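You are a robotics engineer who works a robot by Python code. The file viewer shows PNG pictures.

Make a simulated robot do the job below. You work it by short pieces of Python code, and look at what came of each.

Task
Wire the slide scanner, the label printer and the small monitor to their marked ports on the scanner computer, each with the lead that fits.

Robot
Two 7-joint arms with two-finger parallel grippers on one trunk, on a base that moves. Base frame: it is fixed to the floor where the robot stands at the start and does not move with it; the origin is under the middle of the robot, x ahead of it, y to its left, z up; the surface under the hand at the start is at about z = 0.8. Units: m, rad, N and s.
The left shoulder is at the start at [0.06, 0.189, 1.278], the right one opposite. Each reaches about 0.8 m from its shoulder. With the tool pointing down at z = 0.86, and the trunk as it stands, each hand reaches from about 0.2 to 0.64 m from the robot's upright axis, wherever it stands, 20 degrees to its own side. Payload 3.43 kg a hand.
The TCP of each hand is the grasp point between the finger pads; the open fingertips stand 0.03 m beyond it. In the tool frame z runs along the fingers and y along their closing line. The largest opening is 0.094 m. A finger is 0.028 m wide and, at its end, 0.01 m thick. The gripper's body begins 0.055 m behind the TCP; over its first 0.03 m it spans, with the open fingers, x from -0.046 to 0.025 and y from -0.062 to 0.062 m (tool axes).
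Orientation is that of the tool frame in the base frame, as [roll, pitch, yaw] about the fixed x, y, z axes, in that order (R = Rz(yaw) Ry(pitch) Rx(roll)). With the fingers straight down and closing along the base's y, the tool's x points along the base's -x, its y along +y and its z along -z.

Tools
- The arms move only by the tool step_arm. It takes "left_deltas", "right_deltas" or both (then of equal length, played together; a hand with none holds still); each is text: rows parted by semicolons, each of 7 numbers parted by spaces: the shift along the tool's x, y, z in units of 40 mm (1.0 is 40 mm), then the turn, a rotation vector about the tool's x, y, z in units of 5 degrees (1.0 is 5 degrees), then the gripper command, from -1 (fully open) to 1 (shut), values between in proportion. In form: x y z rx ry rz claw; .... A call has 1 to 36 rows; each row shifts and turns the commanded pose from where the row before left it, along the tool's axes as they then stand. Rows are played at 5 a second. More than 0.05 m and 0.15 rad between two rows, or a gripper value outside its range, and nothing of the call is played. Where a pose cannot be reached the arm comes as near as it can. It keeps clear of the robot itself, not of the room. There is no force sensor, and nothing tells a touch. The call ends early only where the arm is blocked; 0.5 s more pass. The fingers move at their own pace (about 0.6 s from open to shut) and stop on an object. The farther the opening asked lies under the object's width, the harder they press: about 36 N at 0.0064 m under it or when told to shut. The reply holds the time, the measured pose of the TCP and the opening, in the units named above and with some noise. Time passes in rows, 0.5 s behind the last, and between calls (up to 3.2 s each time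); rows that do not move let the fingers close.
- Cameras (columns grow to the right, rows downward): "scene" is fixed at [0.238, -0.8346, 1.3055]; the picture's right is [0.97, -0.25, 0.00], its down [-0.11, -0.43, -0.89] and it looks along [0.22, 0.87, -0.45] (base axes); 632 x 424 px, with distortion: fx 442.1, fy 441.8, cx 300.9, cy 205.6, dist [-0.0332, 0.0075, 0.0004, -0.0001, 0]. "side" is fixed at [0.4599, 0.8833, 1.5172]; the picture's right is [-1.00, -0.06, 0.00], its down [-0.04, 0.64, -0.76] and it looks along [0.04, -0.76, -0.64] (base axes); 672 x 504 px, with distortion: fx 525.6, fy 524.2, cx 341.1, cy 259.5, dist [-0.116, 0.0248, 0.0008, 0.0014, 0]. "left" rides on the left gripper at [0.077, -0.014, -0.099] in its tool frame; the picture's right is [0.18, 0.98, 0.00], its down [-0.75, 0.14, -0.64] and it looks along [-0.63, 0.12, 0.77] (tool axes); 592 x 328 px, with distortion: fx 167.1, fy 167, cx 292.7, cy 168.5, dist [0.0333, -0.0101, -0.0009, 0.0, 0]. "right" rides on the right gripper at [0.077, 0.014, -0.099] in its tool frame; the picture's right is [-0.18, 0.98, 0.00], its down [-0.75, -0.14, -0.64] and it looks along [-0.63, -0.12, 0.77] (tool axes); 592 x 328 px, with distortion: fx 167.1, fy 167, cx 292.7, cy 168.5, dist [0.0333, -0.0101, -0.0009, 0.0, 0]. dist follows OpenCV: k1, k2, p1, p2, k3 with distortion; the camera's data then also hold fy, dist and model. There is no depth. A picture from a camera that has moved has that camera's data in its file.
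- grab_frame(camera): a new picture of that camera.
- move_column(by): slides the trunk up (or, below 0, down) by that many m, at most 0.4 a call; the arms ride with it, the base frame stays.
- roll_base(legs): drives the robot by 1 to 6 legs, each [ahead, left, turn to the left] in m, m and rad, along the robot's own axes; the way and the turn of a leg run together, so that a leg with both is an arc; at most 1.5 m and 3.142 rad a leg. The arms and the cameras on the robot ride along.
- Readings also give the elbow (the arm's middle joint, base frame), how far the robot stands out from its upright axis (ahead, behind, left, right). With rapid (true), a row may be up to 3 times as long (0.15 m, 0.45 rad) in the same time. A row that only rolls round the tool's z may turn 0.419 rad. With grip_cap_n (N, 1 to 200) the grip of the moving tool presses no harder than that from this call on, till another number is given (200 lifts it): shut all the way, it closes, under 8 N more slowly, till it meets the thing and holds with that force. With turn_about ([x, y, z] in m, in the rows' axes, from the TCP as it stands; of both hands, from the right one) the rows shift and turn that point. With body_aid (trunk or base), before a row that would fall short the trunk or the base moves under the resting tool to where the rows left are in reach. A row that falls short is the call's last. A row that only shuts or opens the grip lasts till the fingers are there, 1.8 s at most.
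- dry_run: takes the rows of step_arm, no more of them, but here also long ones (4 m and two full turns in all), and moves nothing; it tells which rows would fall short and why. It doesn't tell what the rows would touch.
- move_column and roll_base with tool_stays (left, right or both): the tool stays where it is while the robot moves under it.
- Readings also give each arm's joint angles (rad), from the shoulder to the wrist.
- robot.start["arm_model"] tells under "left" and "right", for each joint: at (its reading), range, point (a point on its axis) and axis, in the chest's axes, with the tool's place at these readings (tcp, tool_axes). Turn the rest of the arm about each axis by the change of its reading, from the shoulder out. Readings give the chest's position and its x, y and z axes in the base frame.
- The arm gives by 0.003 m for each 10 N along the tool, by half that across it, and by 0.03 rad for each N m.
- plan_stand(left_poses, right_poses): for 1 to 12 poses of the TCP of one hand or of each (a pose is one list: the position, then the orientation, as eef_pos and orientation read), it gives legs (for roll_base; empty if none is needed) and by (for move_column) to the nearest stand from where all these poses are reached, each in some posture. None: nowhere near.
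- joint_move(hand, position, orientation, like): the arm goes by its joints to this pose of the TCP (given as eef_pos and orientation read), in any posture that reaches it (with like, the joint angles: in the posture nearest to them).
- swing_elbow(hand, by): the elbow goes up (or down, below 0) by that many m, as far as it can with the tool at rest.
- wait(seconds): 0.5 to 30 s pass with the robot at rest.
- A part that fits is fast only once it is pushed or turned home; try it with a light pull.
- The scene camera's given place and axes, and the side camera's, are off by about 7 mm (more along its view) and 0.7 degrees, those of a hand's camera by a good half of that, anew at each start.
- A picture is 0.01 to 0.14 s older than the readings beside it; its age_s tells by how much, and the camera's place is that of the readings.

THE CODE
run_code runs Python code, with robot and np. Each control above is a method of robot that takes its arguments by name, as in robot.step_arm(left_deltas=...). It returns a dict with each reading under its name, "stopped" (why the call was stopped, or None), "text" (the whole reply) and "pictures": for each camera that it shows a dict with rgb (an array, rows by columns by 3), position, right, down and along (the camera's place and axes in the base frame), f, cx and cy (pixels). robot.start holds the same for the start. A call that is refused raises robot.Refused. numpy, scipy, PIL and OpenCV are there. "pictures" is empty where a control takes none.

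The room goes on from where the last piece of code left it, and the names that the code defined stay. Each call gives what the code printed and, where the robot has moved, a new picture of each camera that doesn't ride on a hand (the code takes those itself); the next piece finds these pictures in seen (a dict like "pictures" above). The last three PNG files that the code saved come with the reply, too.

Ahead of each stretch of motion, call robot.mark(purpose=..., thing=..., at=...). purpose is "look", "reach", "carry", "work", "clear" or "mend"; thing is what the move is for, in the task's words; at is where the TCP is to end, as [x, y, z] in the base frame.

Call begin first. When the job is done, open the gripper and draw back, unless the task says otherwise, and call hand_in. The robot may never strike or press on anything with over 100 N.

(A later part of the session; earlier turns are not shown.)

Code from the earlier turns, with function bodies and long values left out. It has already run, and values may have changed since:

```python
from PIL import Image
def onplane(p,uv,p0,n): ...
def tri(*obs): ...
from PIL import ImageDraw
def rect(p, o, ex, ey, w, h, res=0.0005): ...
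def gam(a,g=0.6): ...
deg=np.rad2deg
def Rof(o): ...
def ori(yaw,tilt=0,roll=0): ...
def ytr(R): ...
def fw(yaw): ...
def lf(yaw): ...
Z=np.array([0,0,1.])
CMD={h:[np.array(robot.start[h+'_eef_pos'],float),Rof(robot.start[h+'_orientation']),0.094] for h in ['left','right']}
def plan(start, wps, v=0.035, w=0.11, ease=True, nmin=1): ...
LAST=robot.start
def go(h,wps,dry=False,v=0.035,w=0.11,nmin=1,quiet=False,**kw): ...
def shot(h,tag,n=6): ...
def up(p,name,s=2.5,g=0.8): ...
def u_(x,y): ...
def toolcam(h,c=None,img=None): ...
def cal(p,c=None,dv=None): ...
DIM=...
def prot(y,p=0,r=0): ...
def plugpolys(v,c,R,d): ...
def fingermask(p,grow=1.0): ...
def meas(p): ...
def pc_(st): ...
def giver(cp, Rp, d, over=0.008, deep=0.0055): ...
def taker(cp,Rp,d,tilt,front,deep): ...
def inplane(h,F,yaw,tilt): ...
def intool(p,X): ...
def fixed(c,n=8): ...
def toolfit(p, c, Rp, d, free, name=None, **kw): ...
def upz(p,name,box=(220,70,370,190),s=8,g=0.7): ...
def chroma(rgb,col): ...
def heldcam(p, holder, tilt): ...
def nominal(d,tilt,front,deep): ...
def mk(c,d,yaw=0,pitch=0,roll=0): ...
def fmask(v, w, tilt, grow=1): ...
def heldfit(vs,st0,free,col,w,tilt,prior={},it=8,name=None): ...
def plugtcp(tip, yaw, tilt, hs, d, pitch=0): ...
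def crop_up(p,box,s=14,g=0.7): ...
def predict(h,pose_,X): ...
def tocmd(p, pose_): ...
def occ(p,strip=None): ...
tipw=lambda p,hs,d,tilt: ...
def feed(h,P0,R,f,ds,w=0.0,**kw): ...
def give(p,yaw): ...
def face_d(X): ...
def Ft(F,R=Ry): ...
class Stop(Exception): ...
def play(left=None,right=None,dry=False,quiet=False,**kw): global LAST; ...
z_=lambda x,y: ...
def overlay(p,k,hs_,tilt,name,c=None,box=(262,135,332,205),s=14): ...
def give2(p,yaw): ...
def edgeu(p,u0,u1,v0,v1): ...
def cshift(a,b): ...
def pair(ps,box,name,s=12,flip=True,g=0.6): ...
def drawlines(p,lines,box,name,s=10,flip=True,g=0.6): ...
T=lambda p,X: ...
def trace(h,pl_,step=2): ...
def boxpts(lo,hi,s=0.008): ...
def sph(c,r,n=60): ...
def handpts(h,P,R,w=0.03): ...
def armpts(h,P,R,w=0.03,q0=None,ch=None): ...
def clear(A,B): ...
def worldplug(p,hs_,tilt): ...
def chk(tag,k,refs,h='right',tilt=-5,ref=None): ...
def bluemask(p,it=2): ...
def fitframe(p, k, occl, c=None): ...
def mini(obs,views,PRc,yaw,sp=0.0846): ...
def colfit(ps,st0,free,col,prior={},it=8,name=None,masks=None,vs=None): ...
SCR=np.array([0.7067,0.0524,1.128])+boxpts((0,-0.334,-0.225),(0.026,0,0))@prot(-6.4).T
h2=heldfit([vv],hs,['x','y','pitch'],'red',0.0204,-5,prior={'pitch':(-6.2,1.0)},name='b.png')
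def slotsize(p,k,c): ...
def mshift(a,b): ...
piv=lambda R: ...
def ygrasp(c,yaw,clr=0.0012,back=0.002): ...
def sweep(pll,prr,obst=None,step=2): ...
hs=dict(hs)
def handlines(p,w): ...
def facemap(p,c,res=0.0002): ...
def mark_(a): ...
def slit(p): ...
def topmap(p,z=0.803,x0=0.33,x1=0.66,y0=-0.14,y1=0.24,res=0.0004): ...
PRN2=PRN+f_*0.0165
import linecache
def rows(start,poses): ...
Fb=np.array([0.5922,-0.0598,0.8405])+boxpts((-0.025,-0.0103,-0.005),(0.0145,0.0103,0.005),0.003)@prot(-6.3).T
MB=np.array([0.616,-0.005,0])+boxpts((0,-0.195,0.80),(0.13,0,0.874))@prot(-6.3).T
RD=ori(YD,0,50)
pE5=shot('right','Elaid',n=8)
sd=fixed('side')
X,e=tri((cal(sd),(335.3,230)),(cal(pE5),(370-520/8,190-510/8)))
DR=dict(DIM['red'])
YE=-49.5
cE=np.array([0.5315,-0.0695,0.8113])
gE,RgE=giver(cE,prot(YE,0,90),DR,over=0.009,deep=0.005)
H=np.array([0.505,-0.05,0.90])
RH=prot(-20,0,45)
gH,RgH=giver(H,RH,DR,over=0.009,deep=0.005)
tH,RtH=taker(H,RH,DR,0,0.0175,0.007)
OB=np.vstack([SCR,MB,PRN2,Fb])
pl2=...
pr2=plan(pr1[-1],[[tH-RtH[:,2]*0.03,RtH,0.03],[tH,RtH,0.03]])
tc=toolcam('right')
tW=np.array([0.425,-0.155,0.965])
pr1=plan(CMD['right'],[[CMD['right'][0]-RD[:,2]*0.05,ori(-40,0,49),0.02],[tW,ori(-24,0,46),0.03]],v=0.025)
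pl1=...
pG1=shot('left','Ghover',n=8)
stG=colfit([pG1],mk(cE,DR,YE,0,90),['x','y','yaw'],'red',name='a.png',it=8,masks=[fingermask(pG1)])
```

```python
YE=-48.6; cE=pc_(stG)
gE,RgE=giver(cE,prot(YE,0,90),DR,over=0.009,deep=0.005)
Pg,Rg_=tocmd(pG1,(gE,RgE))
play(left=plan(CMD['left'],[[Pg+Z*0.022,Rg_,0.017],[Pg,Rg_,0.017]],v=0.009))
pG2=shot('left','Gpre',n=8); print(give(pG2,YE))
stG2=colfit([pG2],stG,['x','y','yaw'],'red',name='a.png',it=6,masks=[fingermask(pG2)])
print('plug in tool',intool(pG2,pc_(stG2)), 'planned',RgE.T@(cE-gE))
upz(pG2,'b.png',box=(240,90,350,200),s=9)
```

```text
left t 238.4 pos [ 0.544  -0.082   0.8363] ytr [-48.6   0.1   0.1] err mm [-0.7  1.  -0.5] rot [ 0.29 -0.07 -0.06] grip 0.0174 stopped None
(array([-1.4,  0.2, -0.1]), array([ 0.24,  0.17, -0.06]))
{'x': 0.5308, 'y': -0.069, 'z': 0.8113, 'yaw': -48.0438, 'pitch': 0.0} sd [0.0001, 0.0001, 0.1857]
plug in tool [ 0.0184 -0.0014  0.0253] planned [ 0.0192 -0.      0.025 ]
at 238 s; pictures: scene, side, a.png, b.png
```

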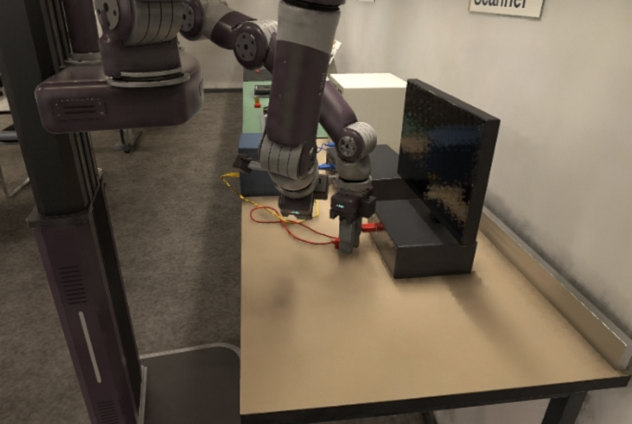

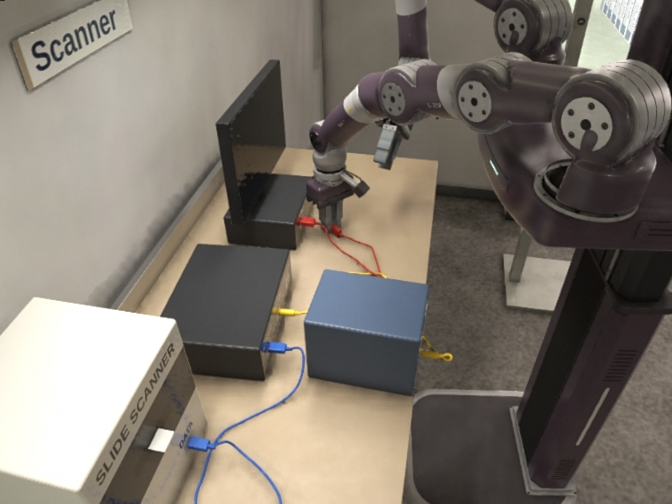

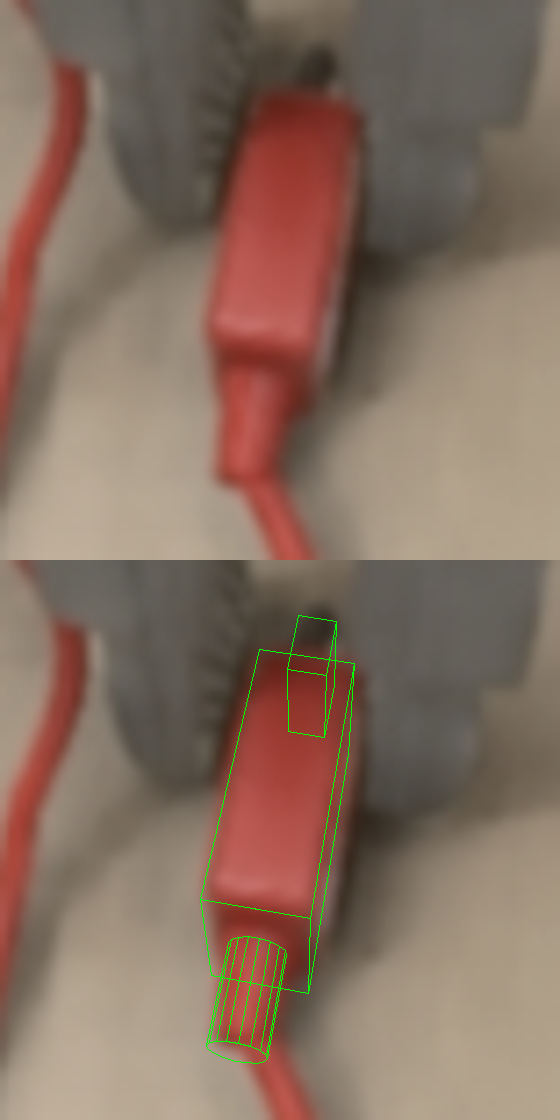

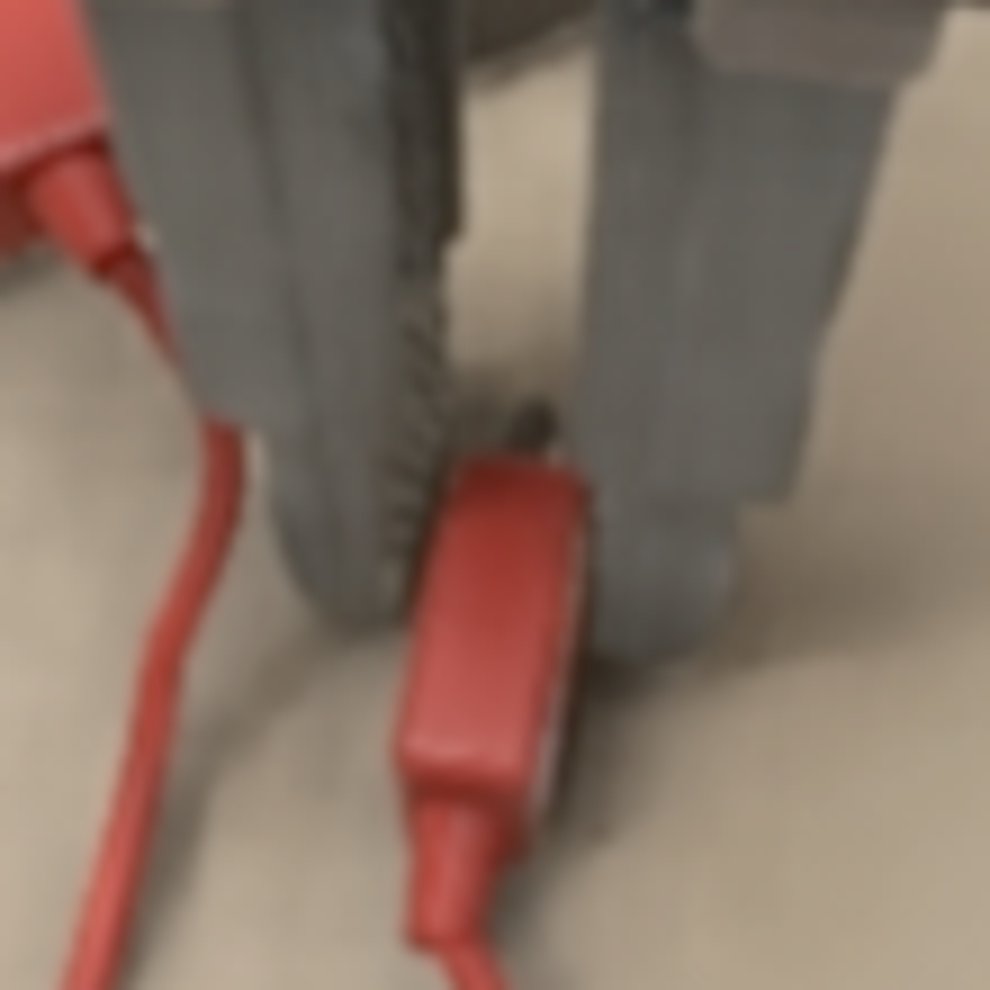

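```python
Pg2=Pg+fw(YE)*0.001-lf(YE)*0.0008
play(left=[[Pg2,Rg_,0.0]]*3,quiet=True); print(LAST['left_grip_width'])
assert 0.009<LAST['left_grip_width']<0.0125
pG3=shot('left','Ggrip',n=8)
robot.mark(purpose='carry',thing='red monitor lead plug, passed to the right hand',at=list(map(float,gH)))
pl2=plan(CMD['left'],[[Pg2+[-0.008,0.0,0.045],ori(YE+3,0,-4),0.0],[gH,RgH,0.0]],v=0.02,w=0.1)
tP=tH-RtH[:,2]*0.035-RH[:,0]*0.004
pr2=plan(CMD['right'],[[tP,RtH,0.03]],v=0.02)
pr2=[list(CMD['right'])]*(len(pl2)+2-len(pr2))+pr2
print(len(pl2),len(pr2)); sweep(pl2,pr2,OB)
play(left=pl2,right=pr2)
pG4=shot('left','GH',n=10); pR4=shot('right','Tpre',n=10)
upz(pG4,'a.png',box=(220,90,370,220),s=7); upz(pR4,'b.png',box=(220,60,370,200),s=7)
print(LAST['left_joint angles'],LAST['right_joint angles'])
```

```text
0.0111
13 15
[[0.03  0.028 0.033 0.047 0.064 0.056 0.028 0.011]
 [0.009 0.024 0.032 0.04  0.046 0.05  0.052 0.052]
 [0.167 0.167 0.167 0.167 0.164 0.14  0.111 0.095]]
left t 242.4 pos [ 0.5292 -0.0398  0.9173] ytr [-20.1   0.1 -44.7] err mm [ 0.1  0.2 -0.4] rot [ 0.24 -0.15 -0.09] grip 0.011 stopped None
right t 242.4 pos [ 0.4759 -0.0828  0.9405] ytr [-20.1  -0.1  45. ] err mm [-1.3  0.7 -0.5] rot [-0.02  0.07 -0.09] grip 0.0295 stopped None
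[-0.51, 1.237, 0.312, 1.185, 1.319, 0.799, -0.997] [0.579, 1.218, -0.023, 2.157, -1.583, -0.759, 1.269]
at 242 s; pictures: scene, side, a.png, b.png
```

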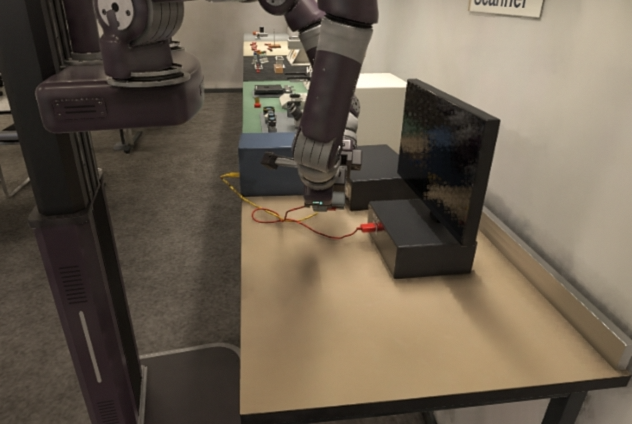

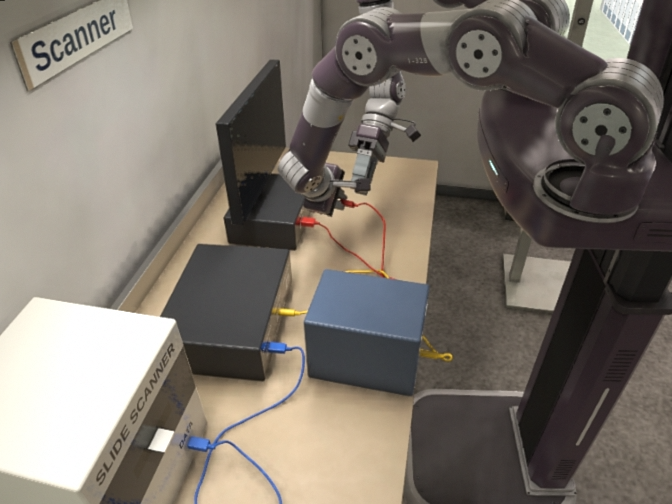

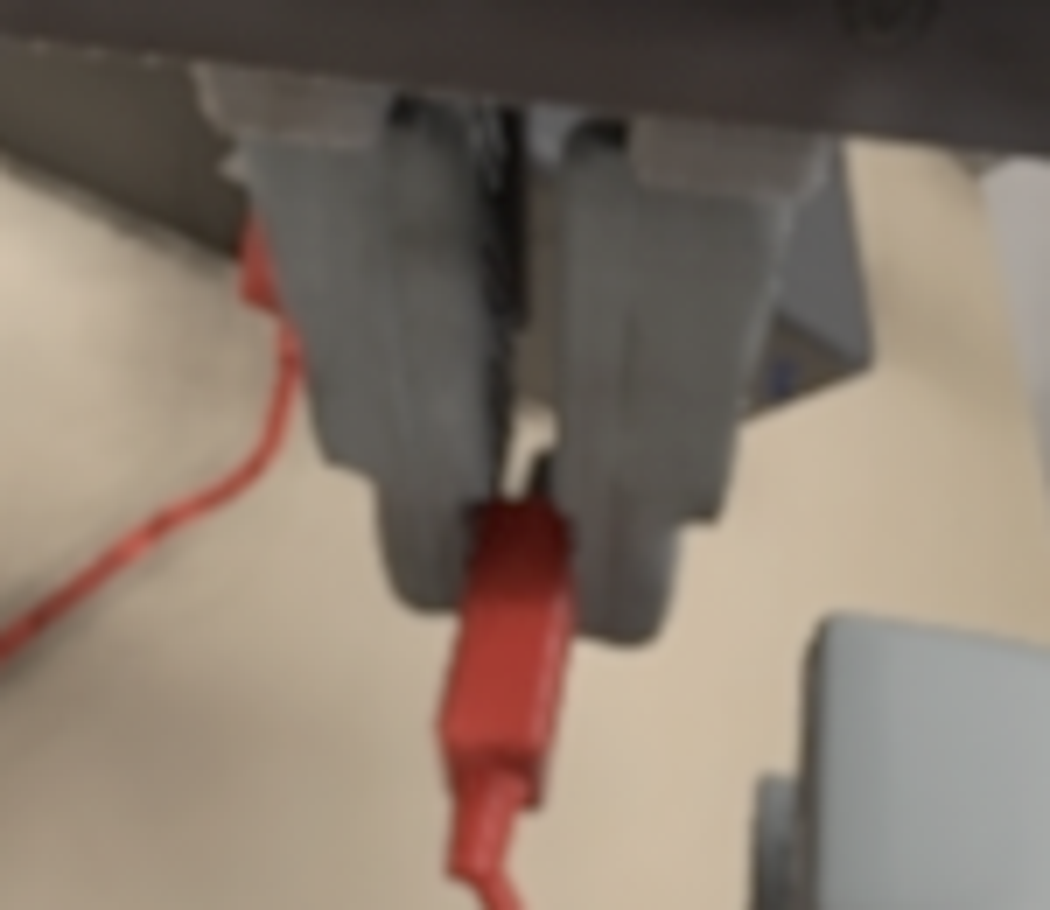

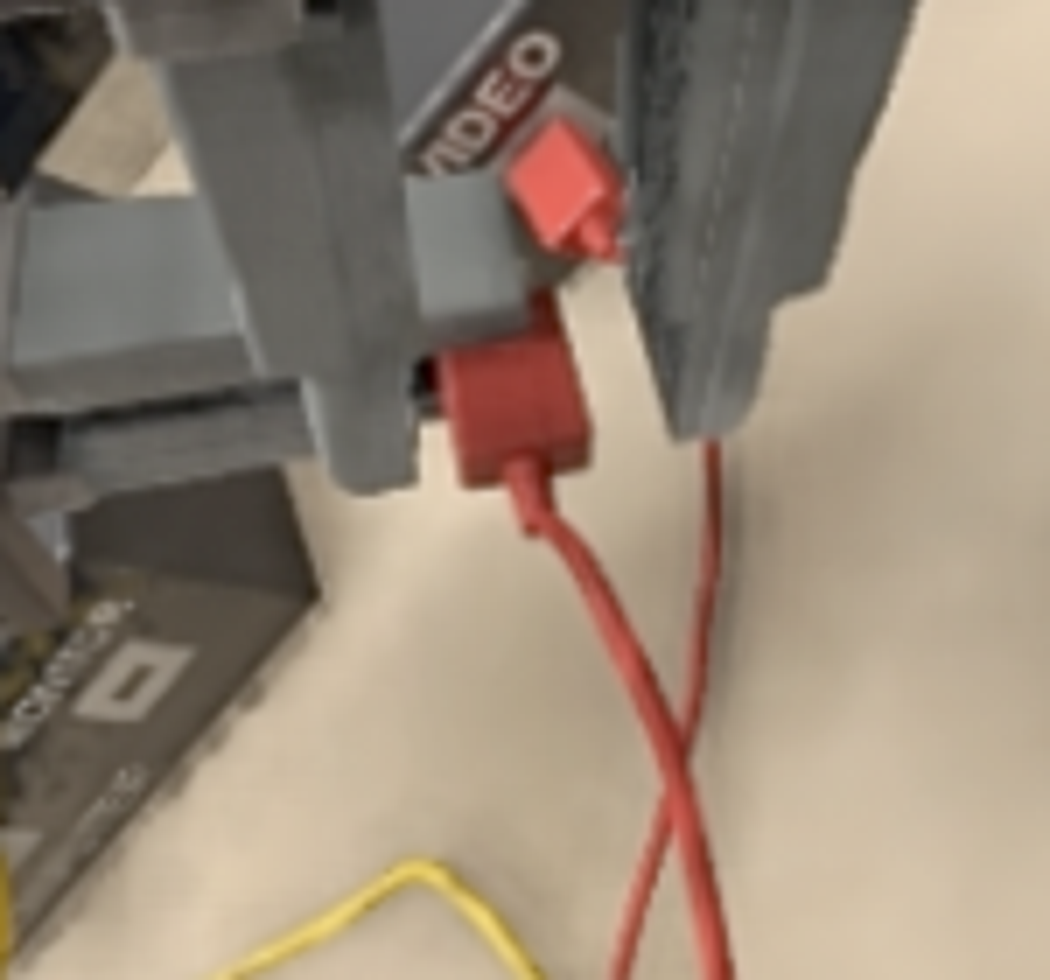

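```python
print(pG4['rgb'].shape)
# plug in the left hand: level frame with roll 90
vL=heldcam(pG4,pG4,0)
hG=heldfit([vL],mk((-0.0192,0,-0.0252),DR,0,0,90),['x','y','yaw','pitch'],'red',0.011,0,prior={'pitch':(0,1.5),'yaw':(0,2),'y':(0,0.001)})
wP=worldplug(pG4,hG,0); print({k:round(float(wP[k]),4) for k in ['x','y','z','yaw','pitch','roll']})
def fingers(p,w):
    T=meas(p);R=p['R'];L=[]
    for s in (1,-1):
        for yy in (w/2,w/2+0.010):
            L.append(([T+R@np.array(a) for a in [(0.014,s*yy,0.008),(0.014,s*yy,0.03),(-0.014,s*yy,0.03),(-0.014,s*yy,0.008)]],(0,255,255)))
    return L
def pluglines(p,st): return [(list(P3)+[P3[0]],(0,255,0)) for i,P3 in plugpolys(cal(p),pc_(st),prot(st['yaw'],st['pitch'],st['roll']),st)]
drawlines(pR4,fingers(pG4,0.011)+pluglines(pR4,wP),(265,115,345,180),'a.png',s=15)
drawlines(pG4,fingers(pR4,0.0295)+pluglines(pG4,wP),(195,60,320,165),'b.png',s=10)
print('plug in right tool',intool(pR4,pc_(wP)),'planned',RtH.T@(H-tP))
```

```text
(328, 592, 3)
{'x': -0.0204, 'y': -0.0017, 'z': -0.0252, 'yaw': -4.251, 'pitch': -2.284} sd [0.0002, 0.0001, 0.4552, 0.9417]
{'x': 0.5035, 'y': -0.0507, 'z': 0.9005, 'yaw': -24.7159, 'pitch': 1.4212, 'roll': 45.4199}
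plug in right tool [-0.0145 -0.      0.0567] planned [-0.0147 -0.      0.058 ]
at 242 s; pictures: a.png, b.png
```

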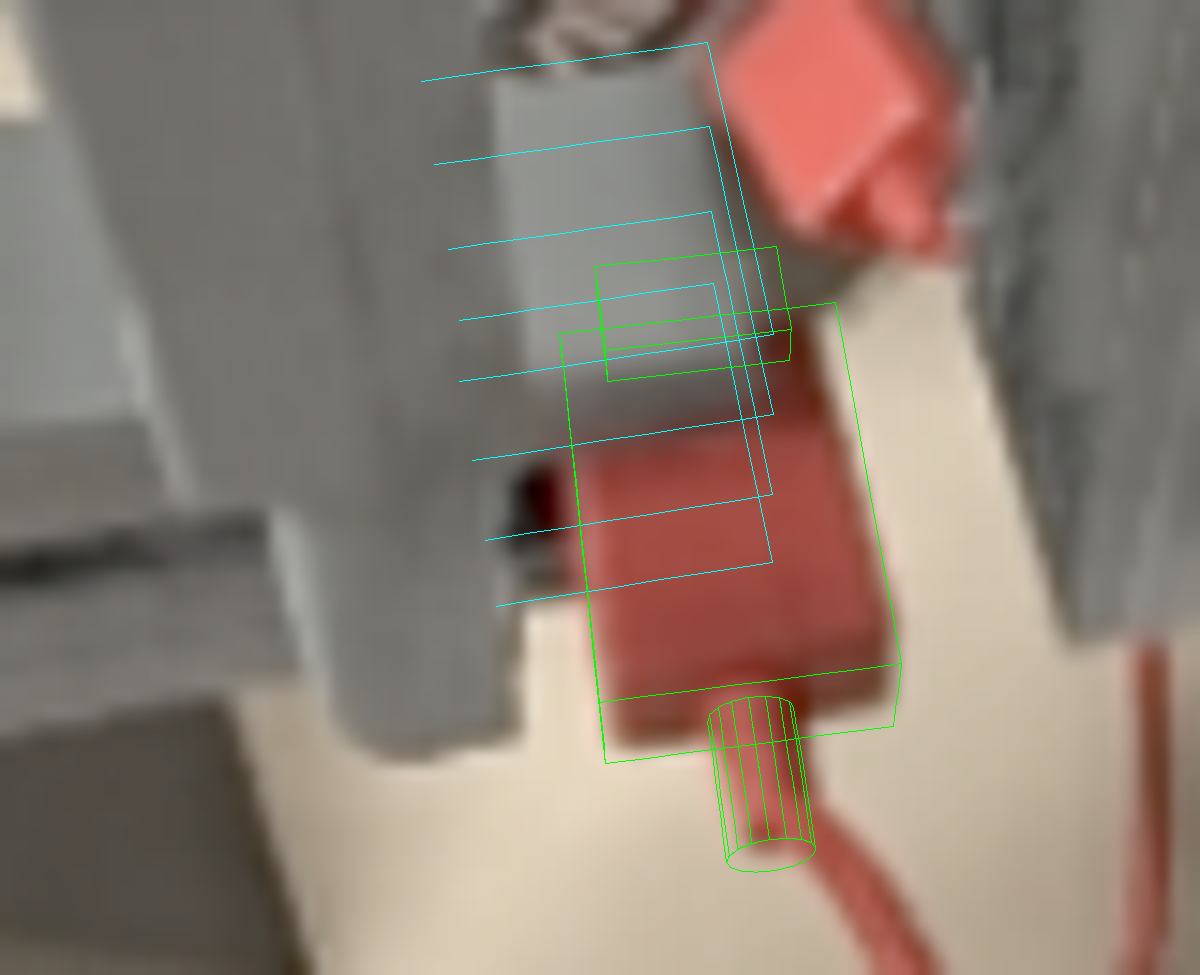

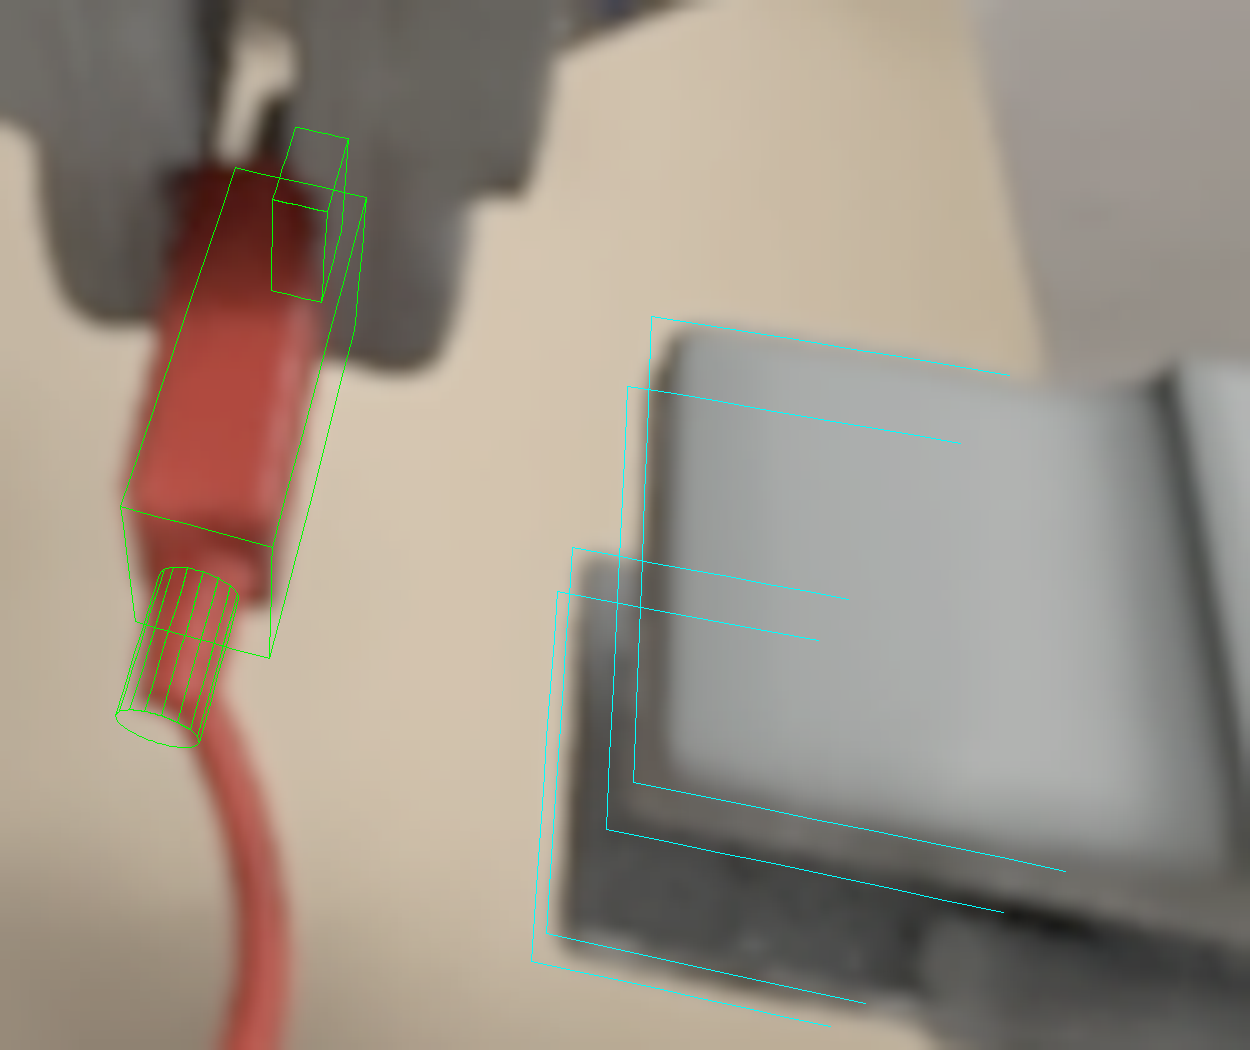

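```python
robot.mark(purpose='reach',thing='red monitor lead plug, held by the left hand',at=list(map(float,tH)))
tHc=tH+RH[:,0]*0.0003+RtH[:,2]*0.0005
go('right',[[tHc-RtH[:,2]*0.012-RH[:,0]*0.002,RtH,0.028],[tHc,RtH,0.028]],v=0.009)
pG5=shot('left','GH2',n=10); pR5=shot('right','Tin',n=10)
upz(pG5,'a.png',box=(240,80,350,190),s=9); upz(pR5,'b.png',box=(250,110,350,210),s=9)
print(give(pR5,-20))
```

```text
right t 243.9 pos [ 0.4893 -0.0609  0.9162] ytr [-20.1  -0.2  45.2] err mm [-0.5  0.5  0.3] rot [0.23 0.1  0.08] grip 0.0275 stopped None
(array([-0.6,  0.8,  0.3]), array([0.18, 0.17, 0.08]))
at 244 s; pictures: scene, side, a.png, b.png
```

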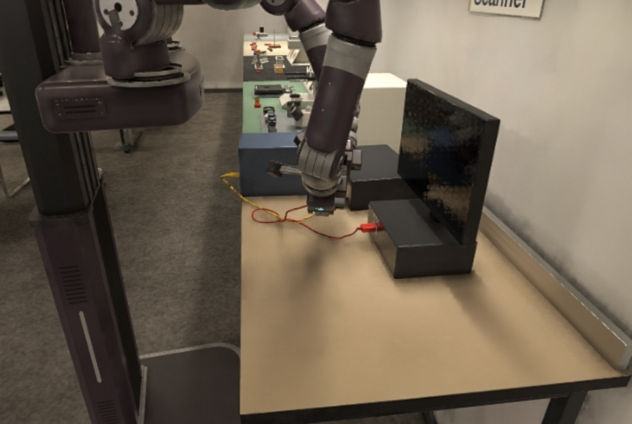

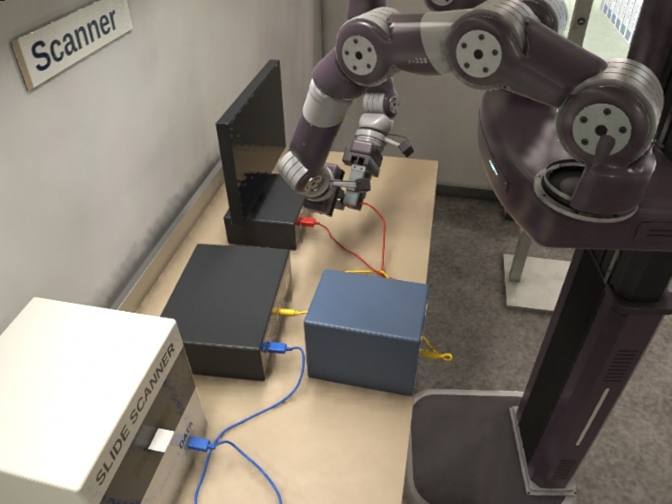

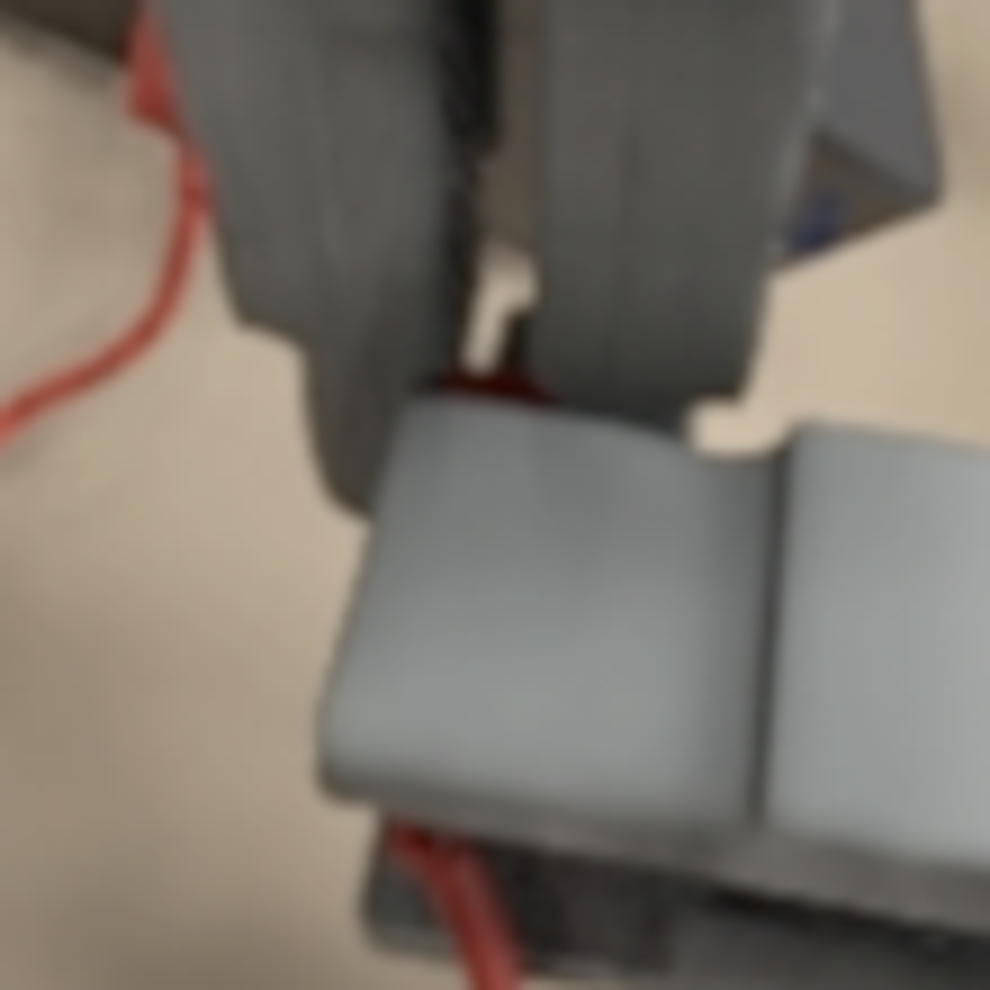

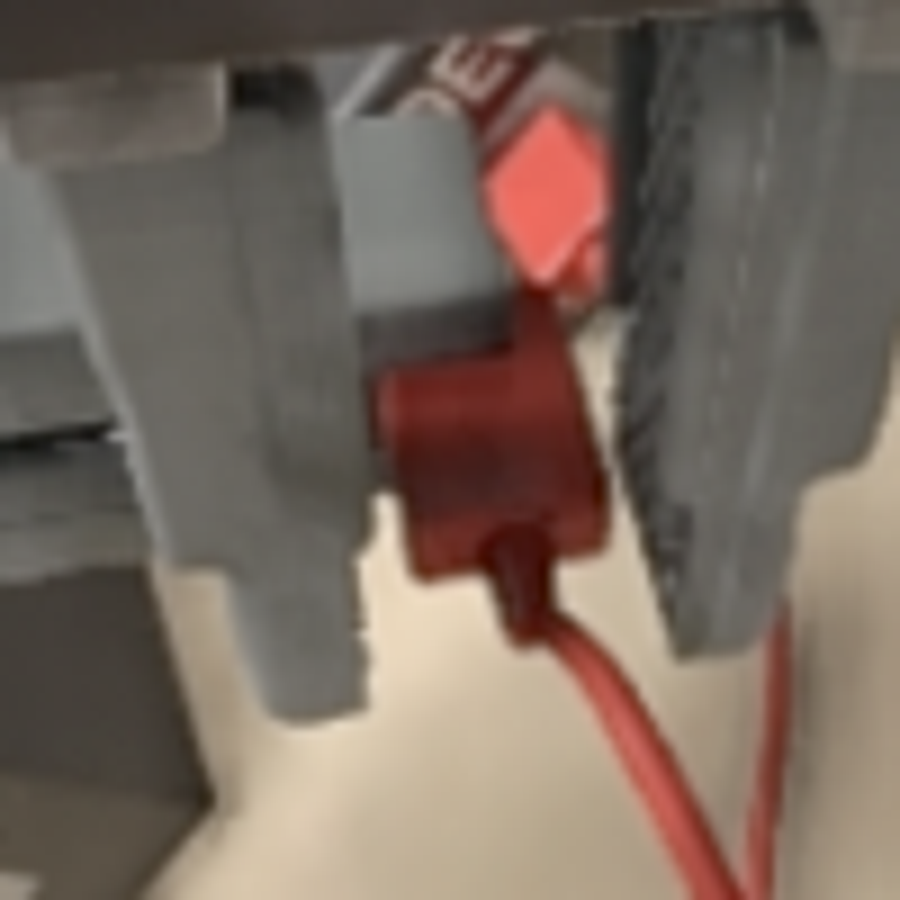

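```python
play(right=[[tHc,RtH,0.0]]*3,quiet=True); print(LAST['right_grip_width'])
assert 0.018<LAST['right_grip_width']<0.0225
pR6=shot('right','Tgrip',n=8)
gO=gH-RgH[:,2]*0.05+RH[:,0]*0.05
pl3=[[gH,RgH,0.022]]*2+plan([gH,RgH,0.022],[[gH-RgH[:,2]*0.02+RH[:,0]*0.014,RgH,0.024],[gO,RgH,0.035]],v=0.018)
sweep(pl3,[CMD['right']],OB)
robot.mark(purpose='clear',thing='left hand off the red plug',at=list(map(float,gO)))
play(left=pl3)
pG7=shot('left','Tside',n=12); pR7=shot('right','Theld',n=12)
up(pG7,'a.png'); pair([pR5,pR6,pR7],(275,125,320,185),'b.png',s=12)
```

```text
0.02
[[0.002 0.005 0.024 0.052 0.057]
 [0.045 0.046 0.051 0.04  0.04 ]
 [0.073 0.073 0.073 0.073 0.073]]
left t 247.6 pos [ 0.5886 -0.0213  0.953 ] ytr [-20.   -0.  -45.1] err mm [ 0.4  2.5 -0. ] rot [-0.06  0.02 -0.03] grip 0.0349 stopped None
at 248 s; pictures: scene, side, a.png, b.png
```

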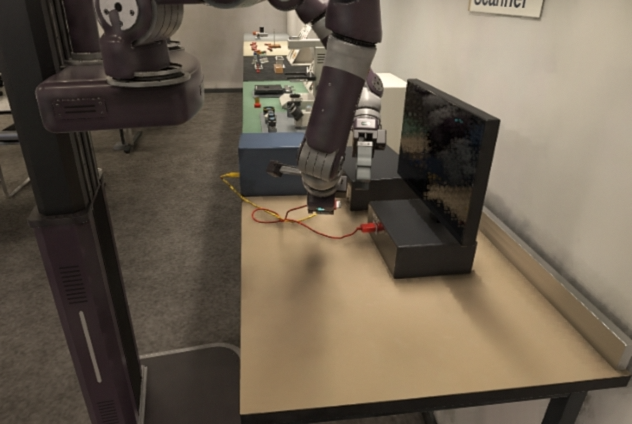

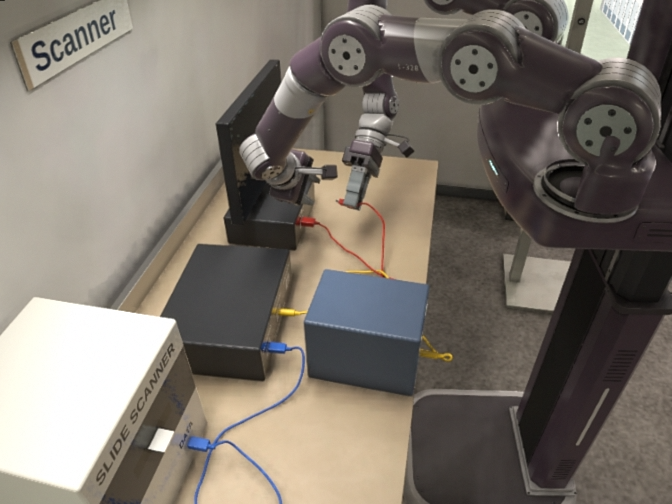

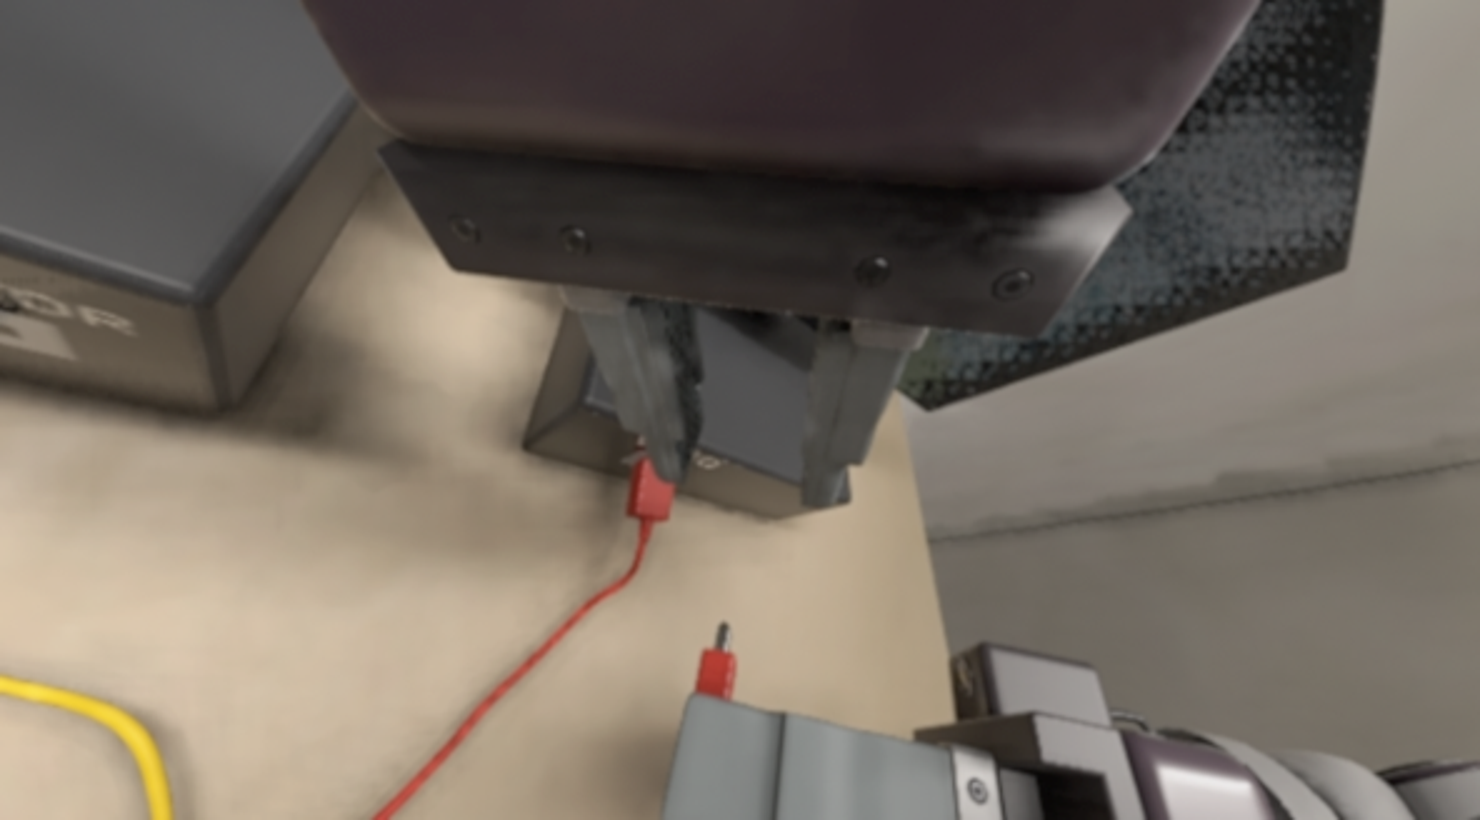

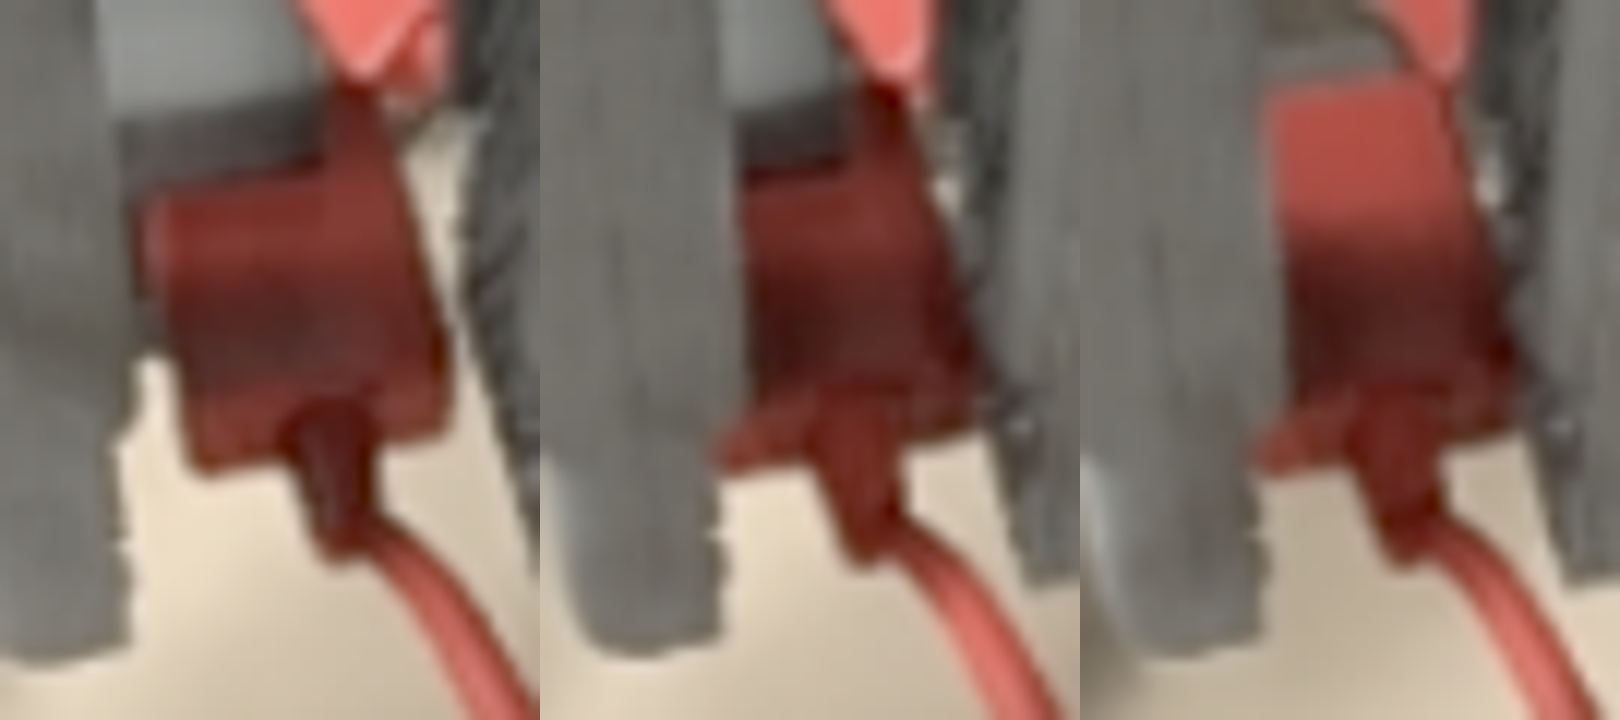

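```python
vl=heldcam(pG7,pR7,0); vr=heldcam(pR7,pR7,0); vl['hand']='left'; vr['hand']='right'
print(vl['position'])
h0=mk((0.0112,0,-0.0232),DR)
def sidemap(y): return rect(vl,[-0.02,y,0.005],[1,0,0],[0,0,-1],0.06,0.045,0.00005)
def draw_side(y,boxes):
    im=Image.fromarray(gam(sidemap(y),0.7)); d=ImageDraw.Draw(im)
    for (x0,x1,z0,z1),c in boxes: d.rectangle([(x0+0.02)/0.00005,(0.005-z1)/0.00005,(x1+0.02)/0.00005,(0.005-z0)/0.00005],outline=c)
    return np.array(im)
bx=[((-0.014,0.014,-0.03,0.0),(0,255,255)),((h0['x']-0.0145,h0['x']+0.0145,h0['z']-0.00535,h0['z']+0.00535),(0,255,0)),((h0['x']+0.0145,h0['x']+0.022,h0['z']-0.00225,h0['z']+0.00225),(255,0,255))]
Image.fromarray(draw_side(0.0102,bx)).save('a.png'); Image.fromarray(draw_side(0.018,bx[:1])).save('b.png')
h1=heldfit([vl,vr],h0,['x','y','z','pitch'],'red',0.0203,0,prior={'pitch':(0,1.5),'y':(0,0.0005)},name='c.png')
print(hs, 'F was', h2)
```

```text
[ 0.003   0.1735 -0.0099]
Traceback (most recent call last):
  File "code174", line 11, in <module>
    h1=heldfit([vl,vr],h0,['x','y','z','pitch'],'red',0.0203,0,prior={'pitch':(0,1.5),'y':(0,0.0005)},name='c.png')
  File "code36", line 19, in heldfit
    wt*=1-fmask(v,w,tilt)[roi[1]:roi[3],roi[0]:roi[2]]; a=v['rgb'][roi[1]:roi[3],roi[0]:roi[2]]
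    ^^^^^^^^^^^^^^^^^^^^^^^^^^^^^^^^^^^^^^^^^^^^^^^^^^
ValueError: operands could not be broadcast together with shapes (92,40) (0,40) (92,40)
at 248 s; pictures: a.png, b.png
```

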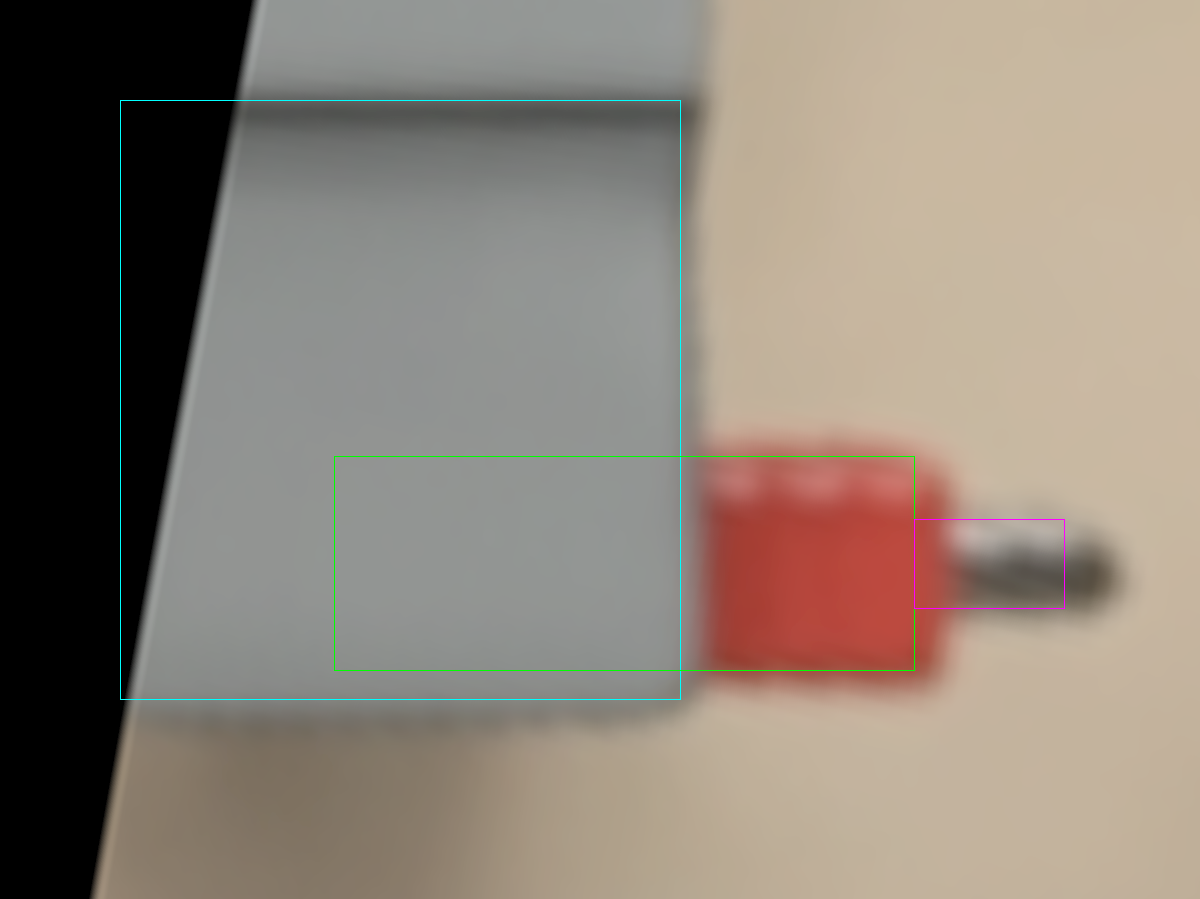

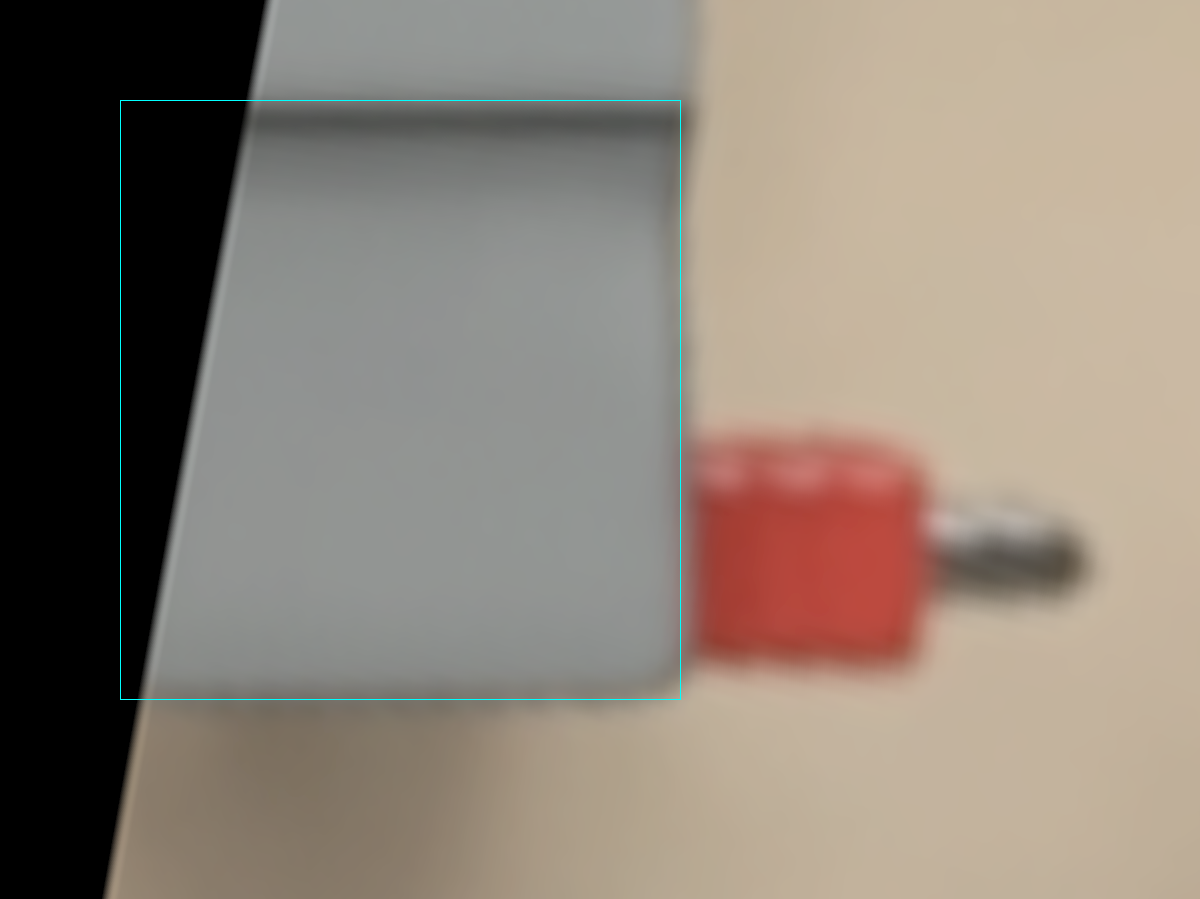

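```python
vlp=dict(vl); vlp['rgb']=np.pad(vl['rgb'],((60,0),(0,0),(0,0)),mode='edge'); vlp['cy']=vl['cy']+60; vlp['position']=vl['position']+np.array([-0.0007,0,0.0005])
DR['T']=0.011
h0=mk((0.0123,0,-0.023),DR,0,-1.5,0)
h1=heldfit([vlp],h0,['x','z','pitch','T'],'red',0.0203,0,name='c.png')
h1b=heldfit([vlp,vr],h0,['x','y','z','pitch'],'red',0.0203,0,prior={'y':(0,0.0005)},name='a.png')
I=sidemap(0.0102).astype(float); red=I[...,0]-I[...,1]; lum=I.mean(2)
def edge(pr,a,b):
    s=pr[a:b]; m=(s[:10].mean()+s[-10:].mean())/2; return a+np.argmin(np.abs(s-m))
xs=np.arange(740,900,10)
for nm,M,a,b in [('top red',red,390,490),('bot red',red,630,740),('bot lum',lum,640,740)]:
    e=np.array([edge(M[:,x-5:x+5].mean(1),a,b) for x in xs]); print(nm,e.mean(),deg(np.arctan(np.polyfit(xs,e,1)[0])).round(1))
xs=np.arange(220,620,10); e=np.array([edge(lum[:,x-5:x+5].mean(1),680,780) for x in xs[22:]]); print('finger bottom',e)
e=np.array([60+np.argmin(lum[60:170,x-5:x+5].mean(1)) for x in xs[6:]]); print('shoulder',deg(np.arctan(np.polyfit(xs[6:],e,1)[0])).round(1))
ys=np.arange(200,400,10); e=np.array([edge(red[y-5:y+5].mean(0),650,760) for y in ys]); print('front edge',e)
for x in (980,1020,1060,1090): print('pin',x,edge(lum[:,x-8:x+8].mean(1),575,660))
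```

```text
{'x': 0.0123, 'y': 0.0, 'z': -0.0229, 'yaw': 0.0, 'pitch': -0.7859, 'T': 0.0106} sd [0.0001, 0.0003, 1.5382, 0.0004]
{'x': 0.0125, 'y': 0.0012, 'z': -0.0206, 'yaw': 0.0, 'pitch': -12.3971} sd [0.0001, 0.0002, 0.0001, 0.5306]
top red 444.75 2.8
bot red 678.5 0.4
bot lum 689.1875 2.5
finger bottom [697 697 697 695 692 690 766 748 744 740 739 738 734 732 733 735 736 735]
shoulder 0.2
front edge [692 691 691 691 690 692 693 693 693 693 694 695 696 697 699 700 700 700 700 700]
pin 980 614
pin 1020 615
pin 1060 612
pin 1090 611
at 248 s; pictures: c.png, a.png
```

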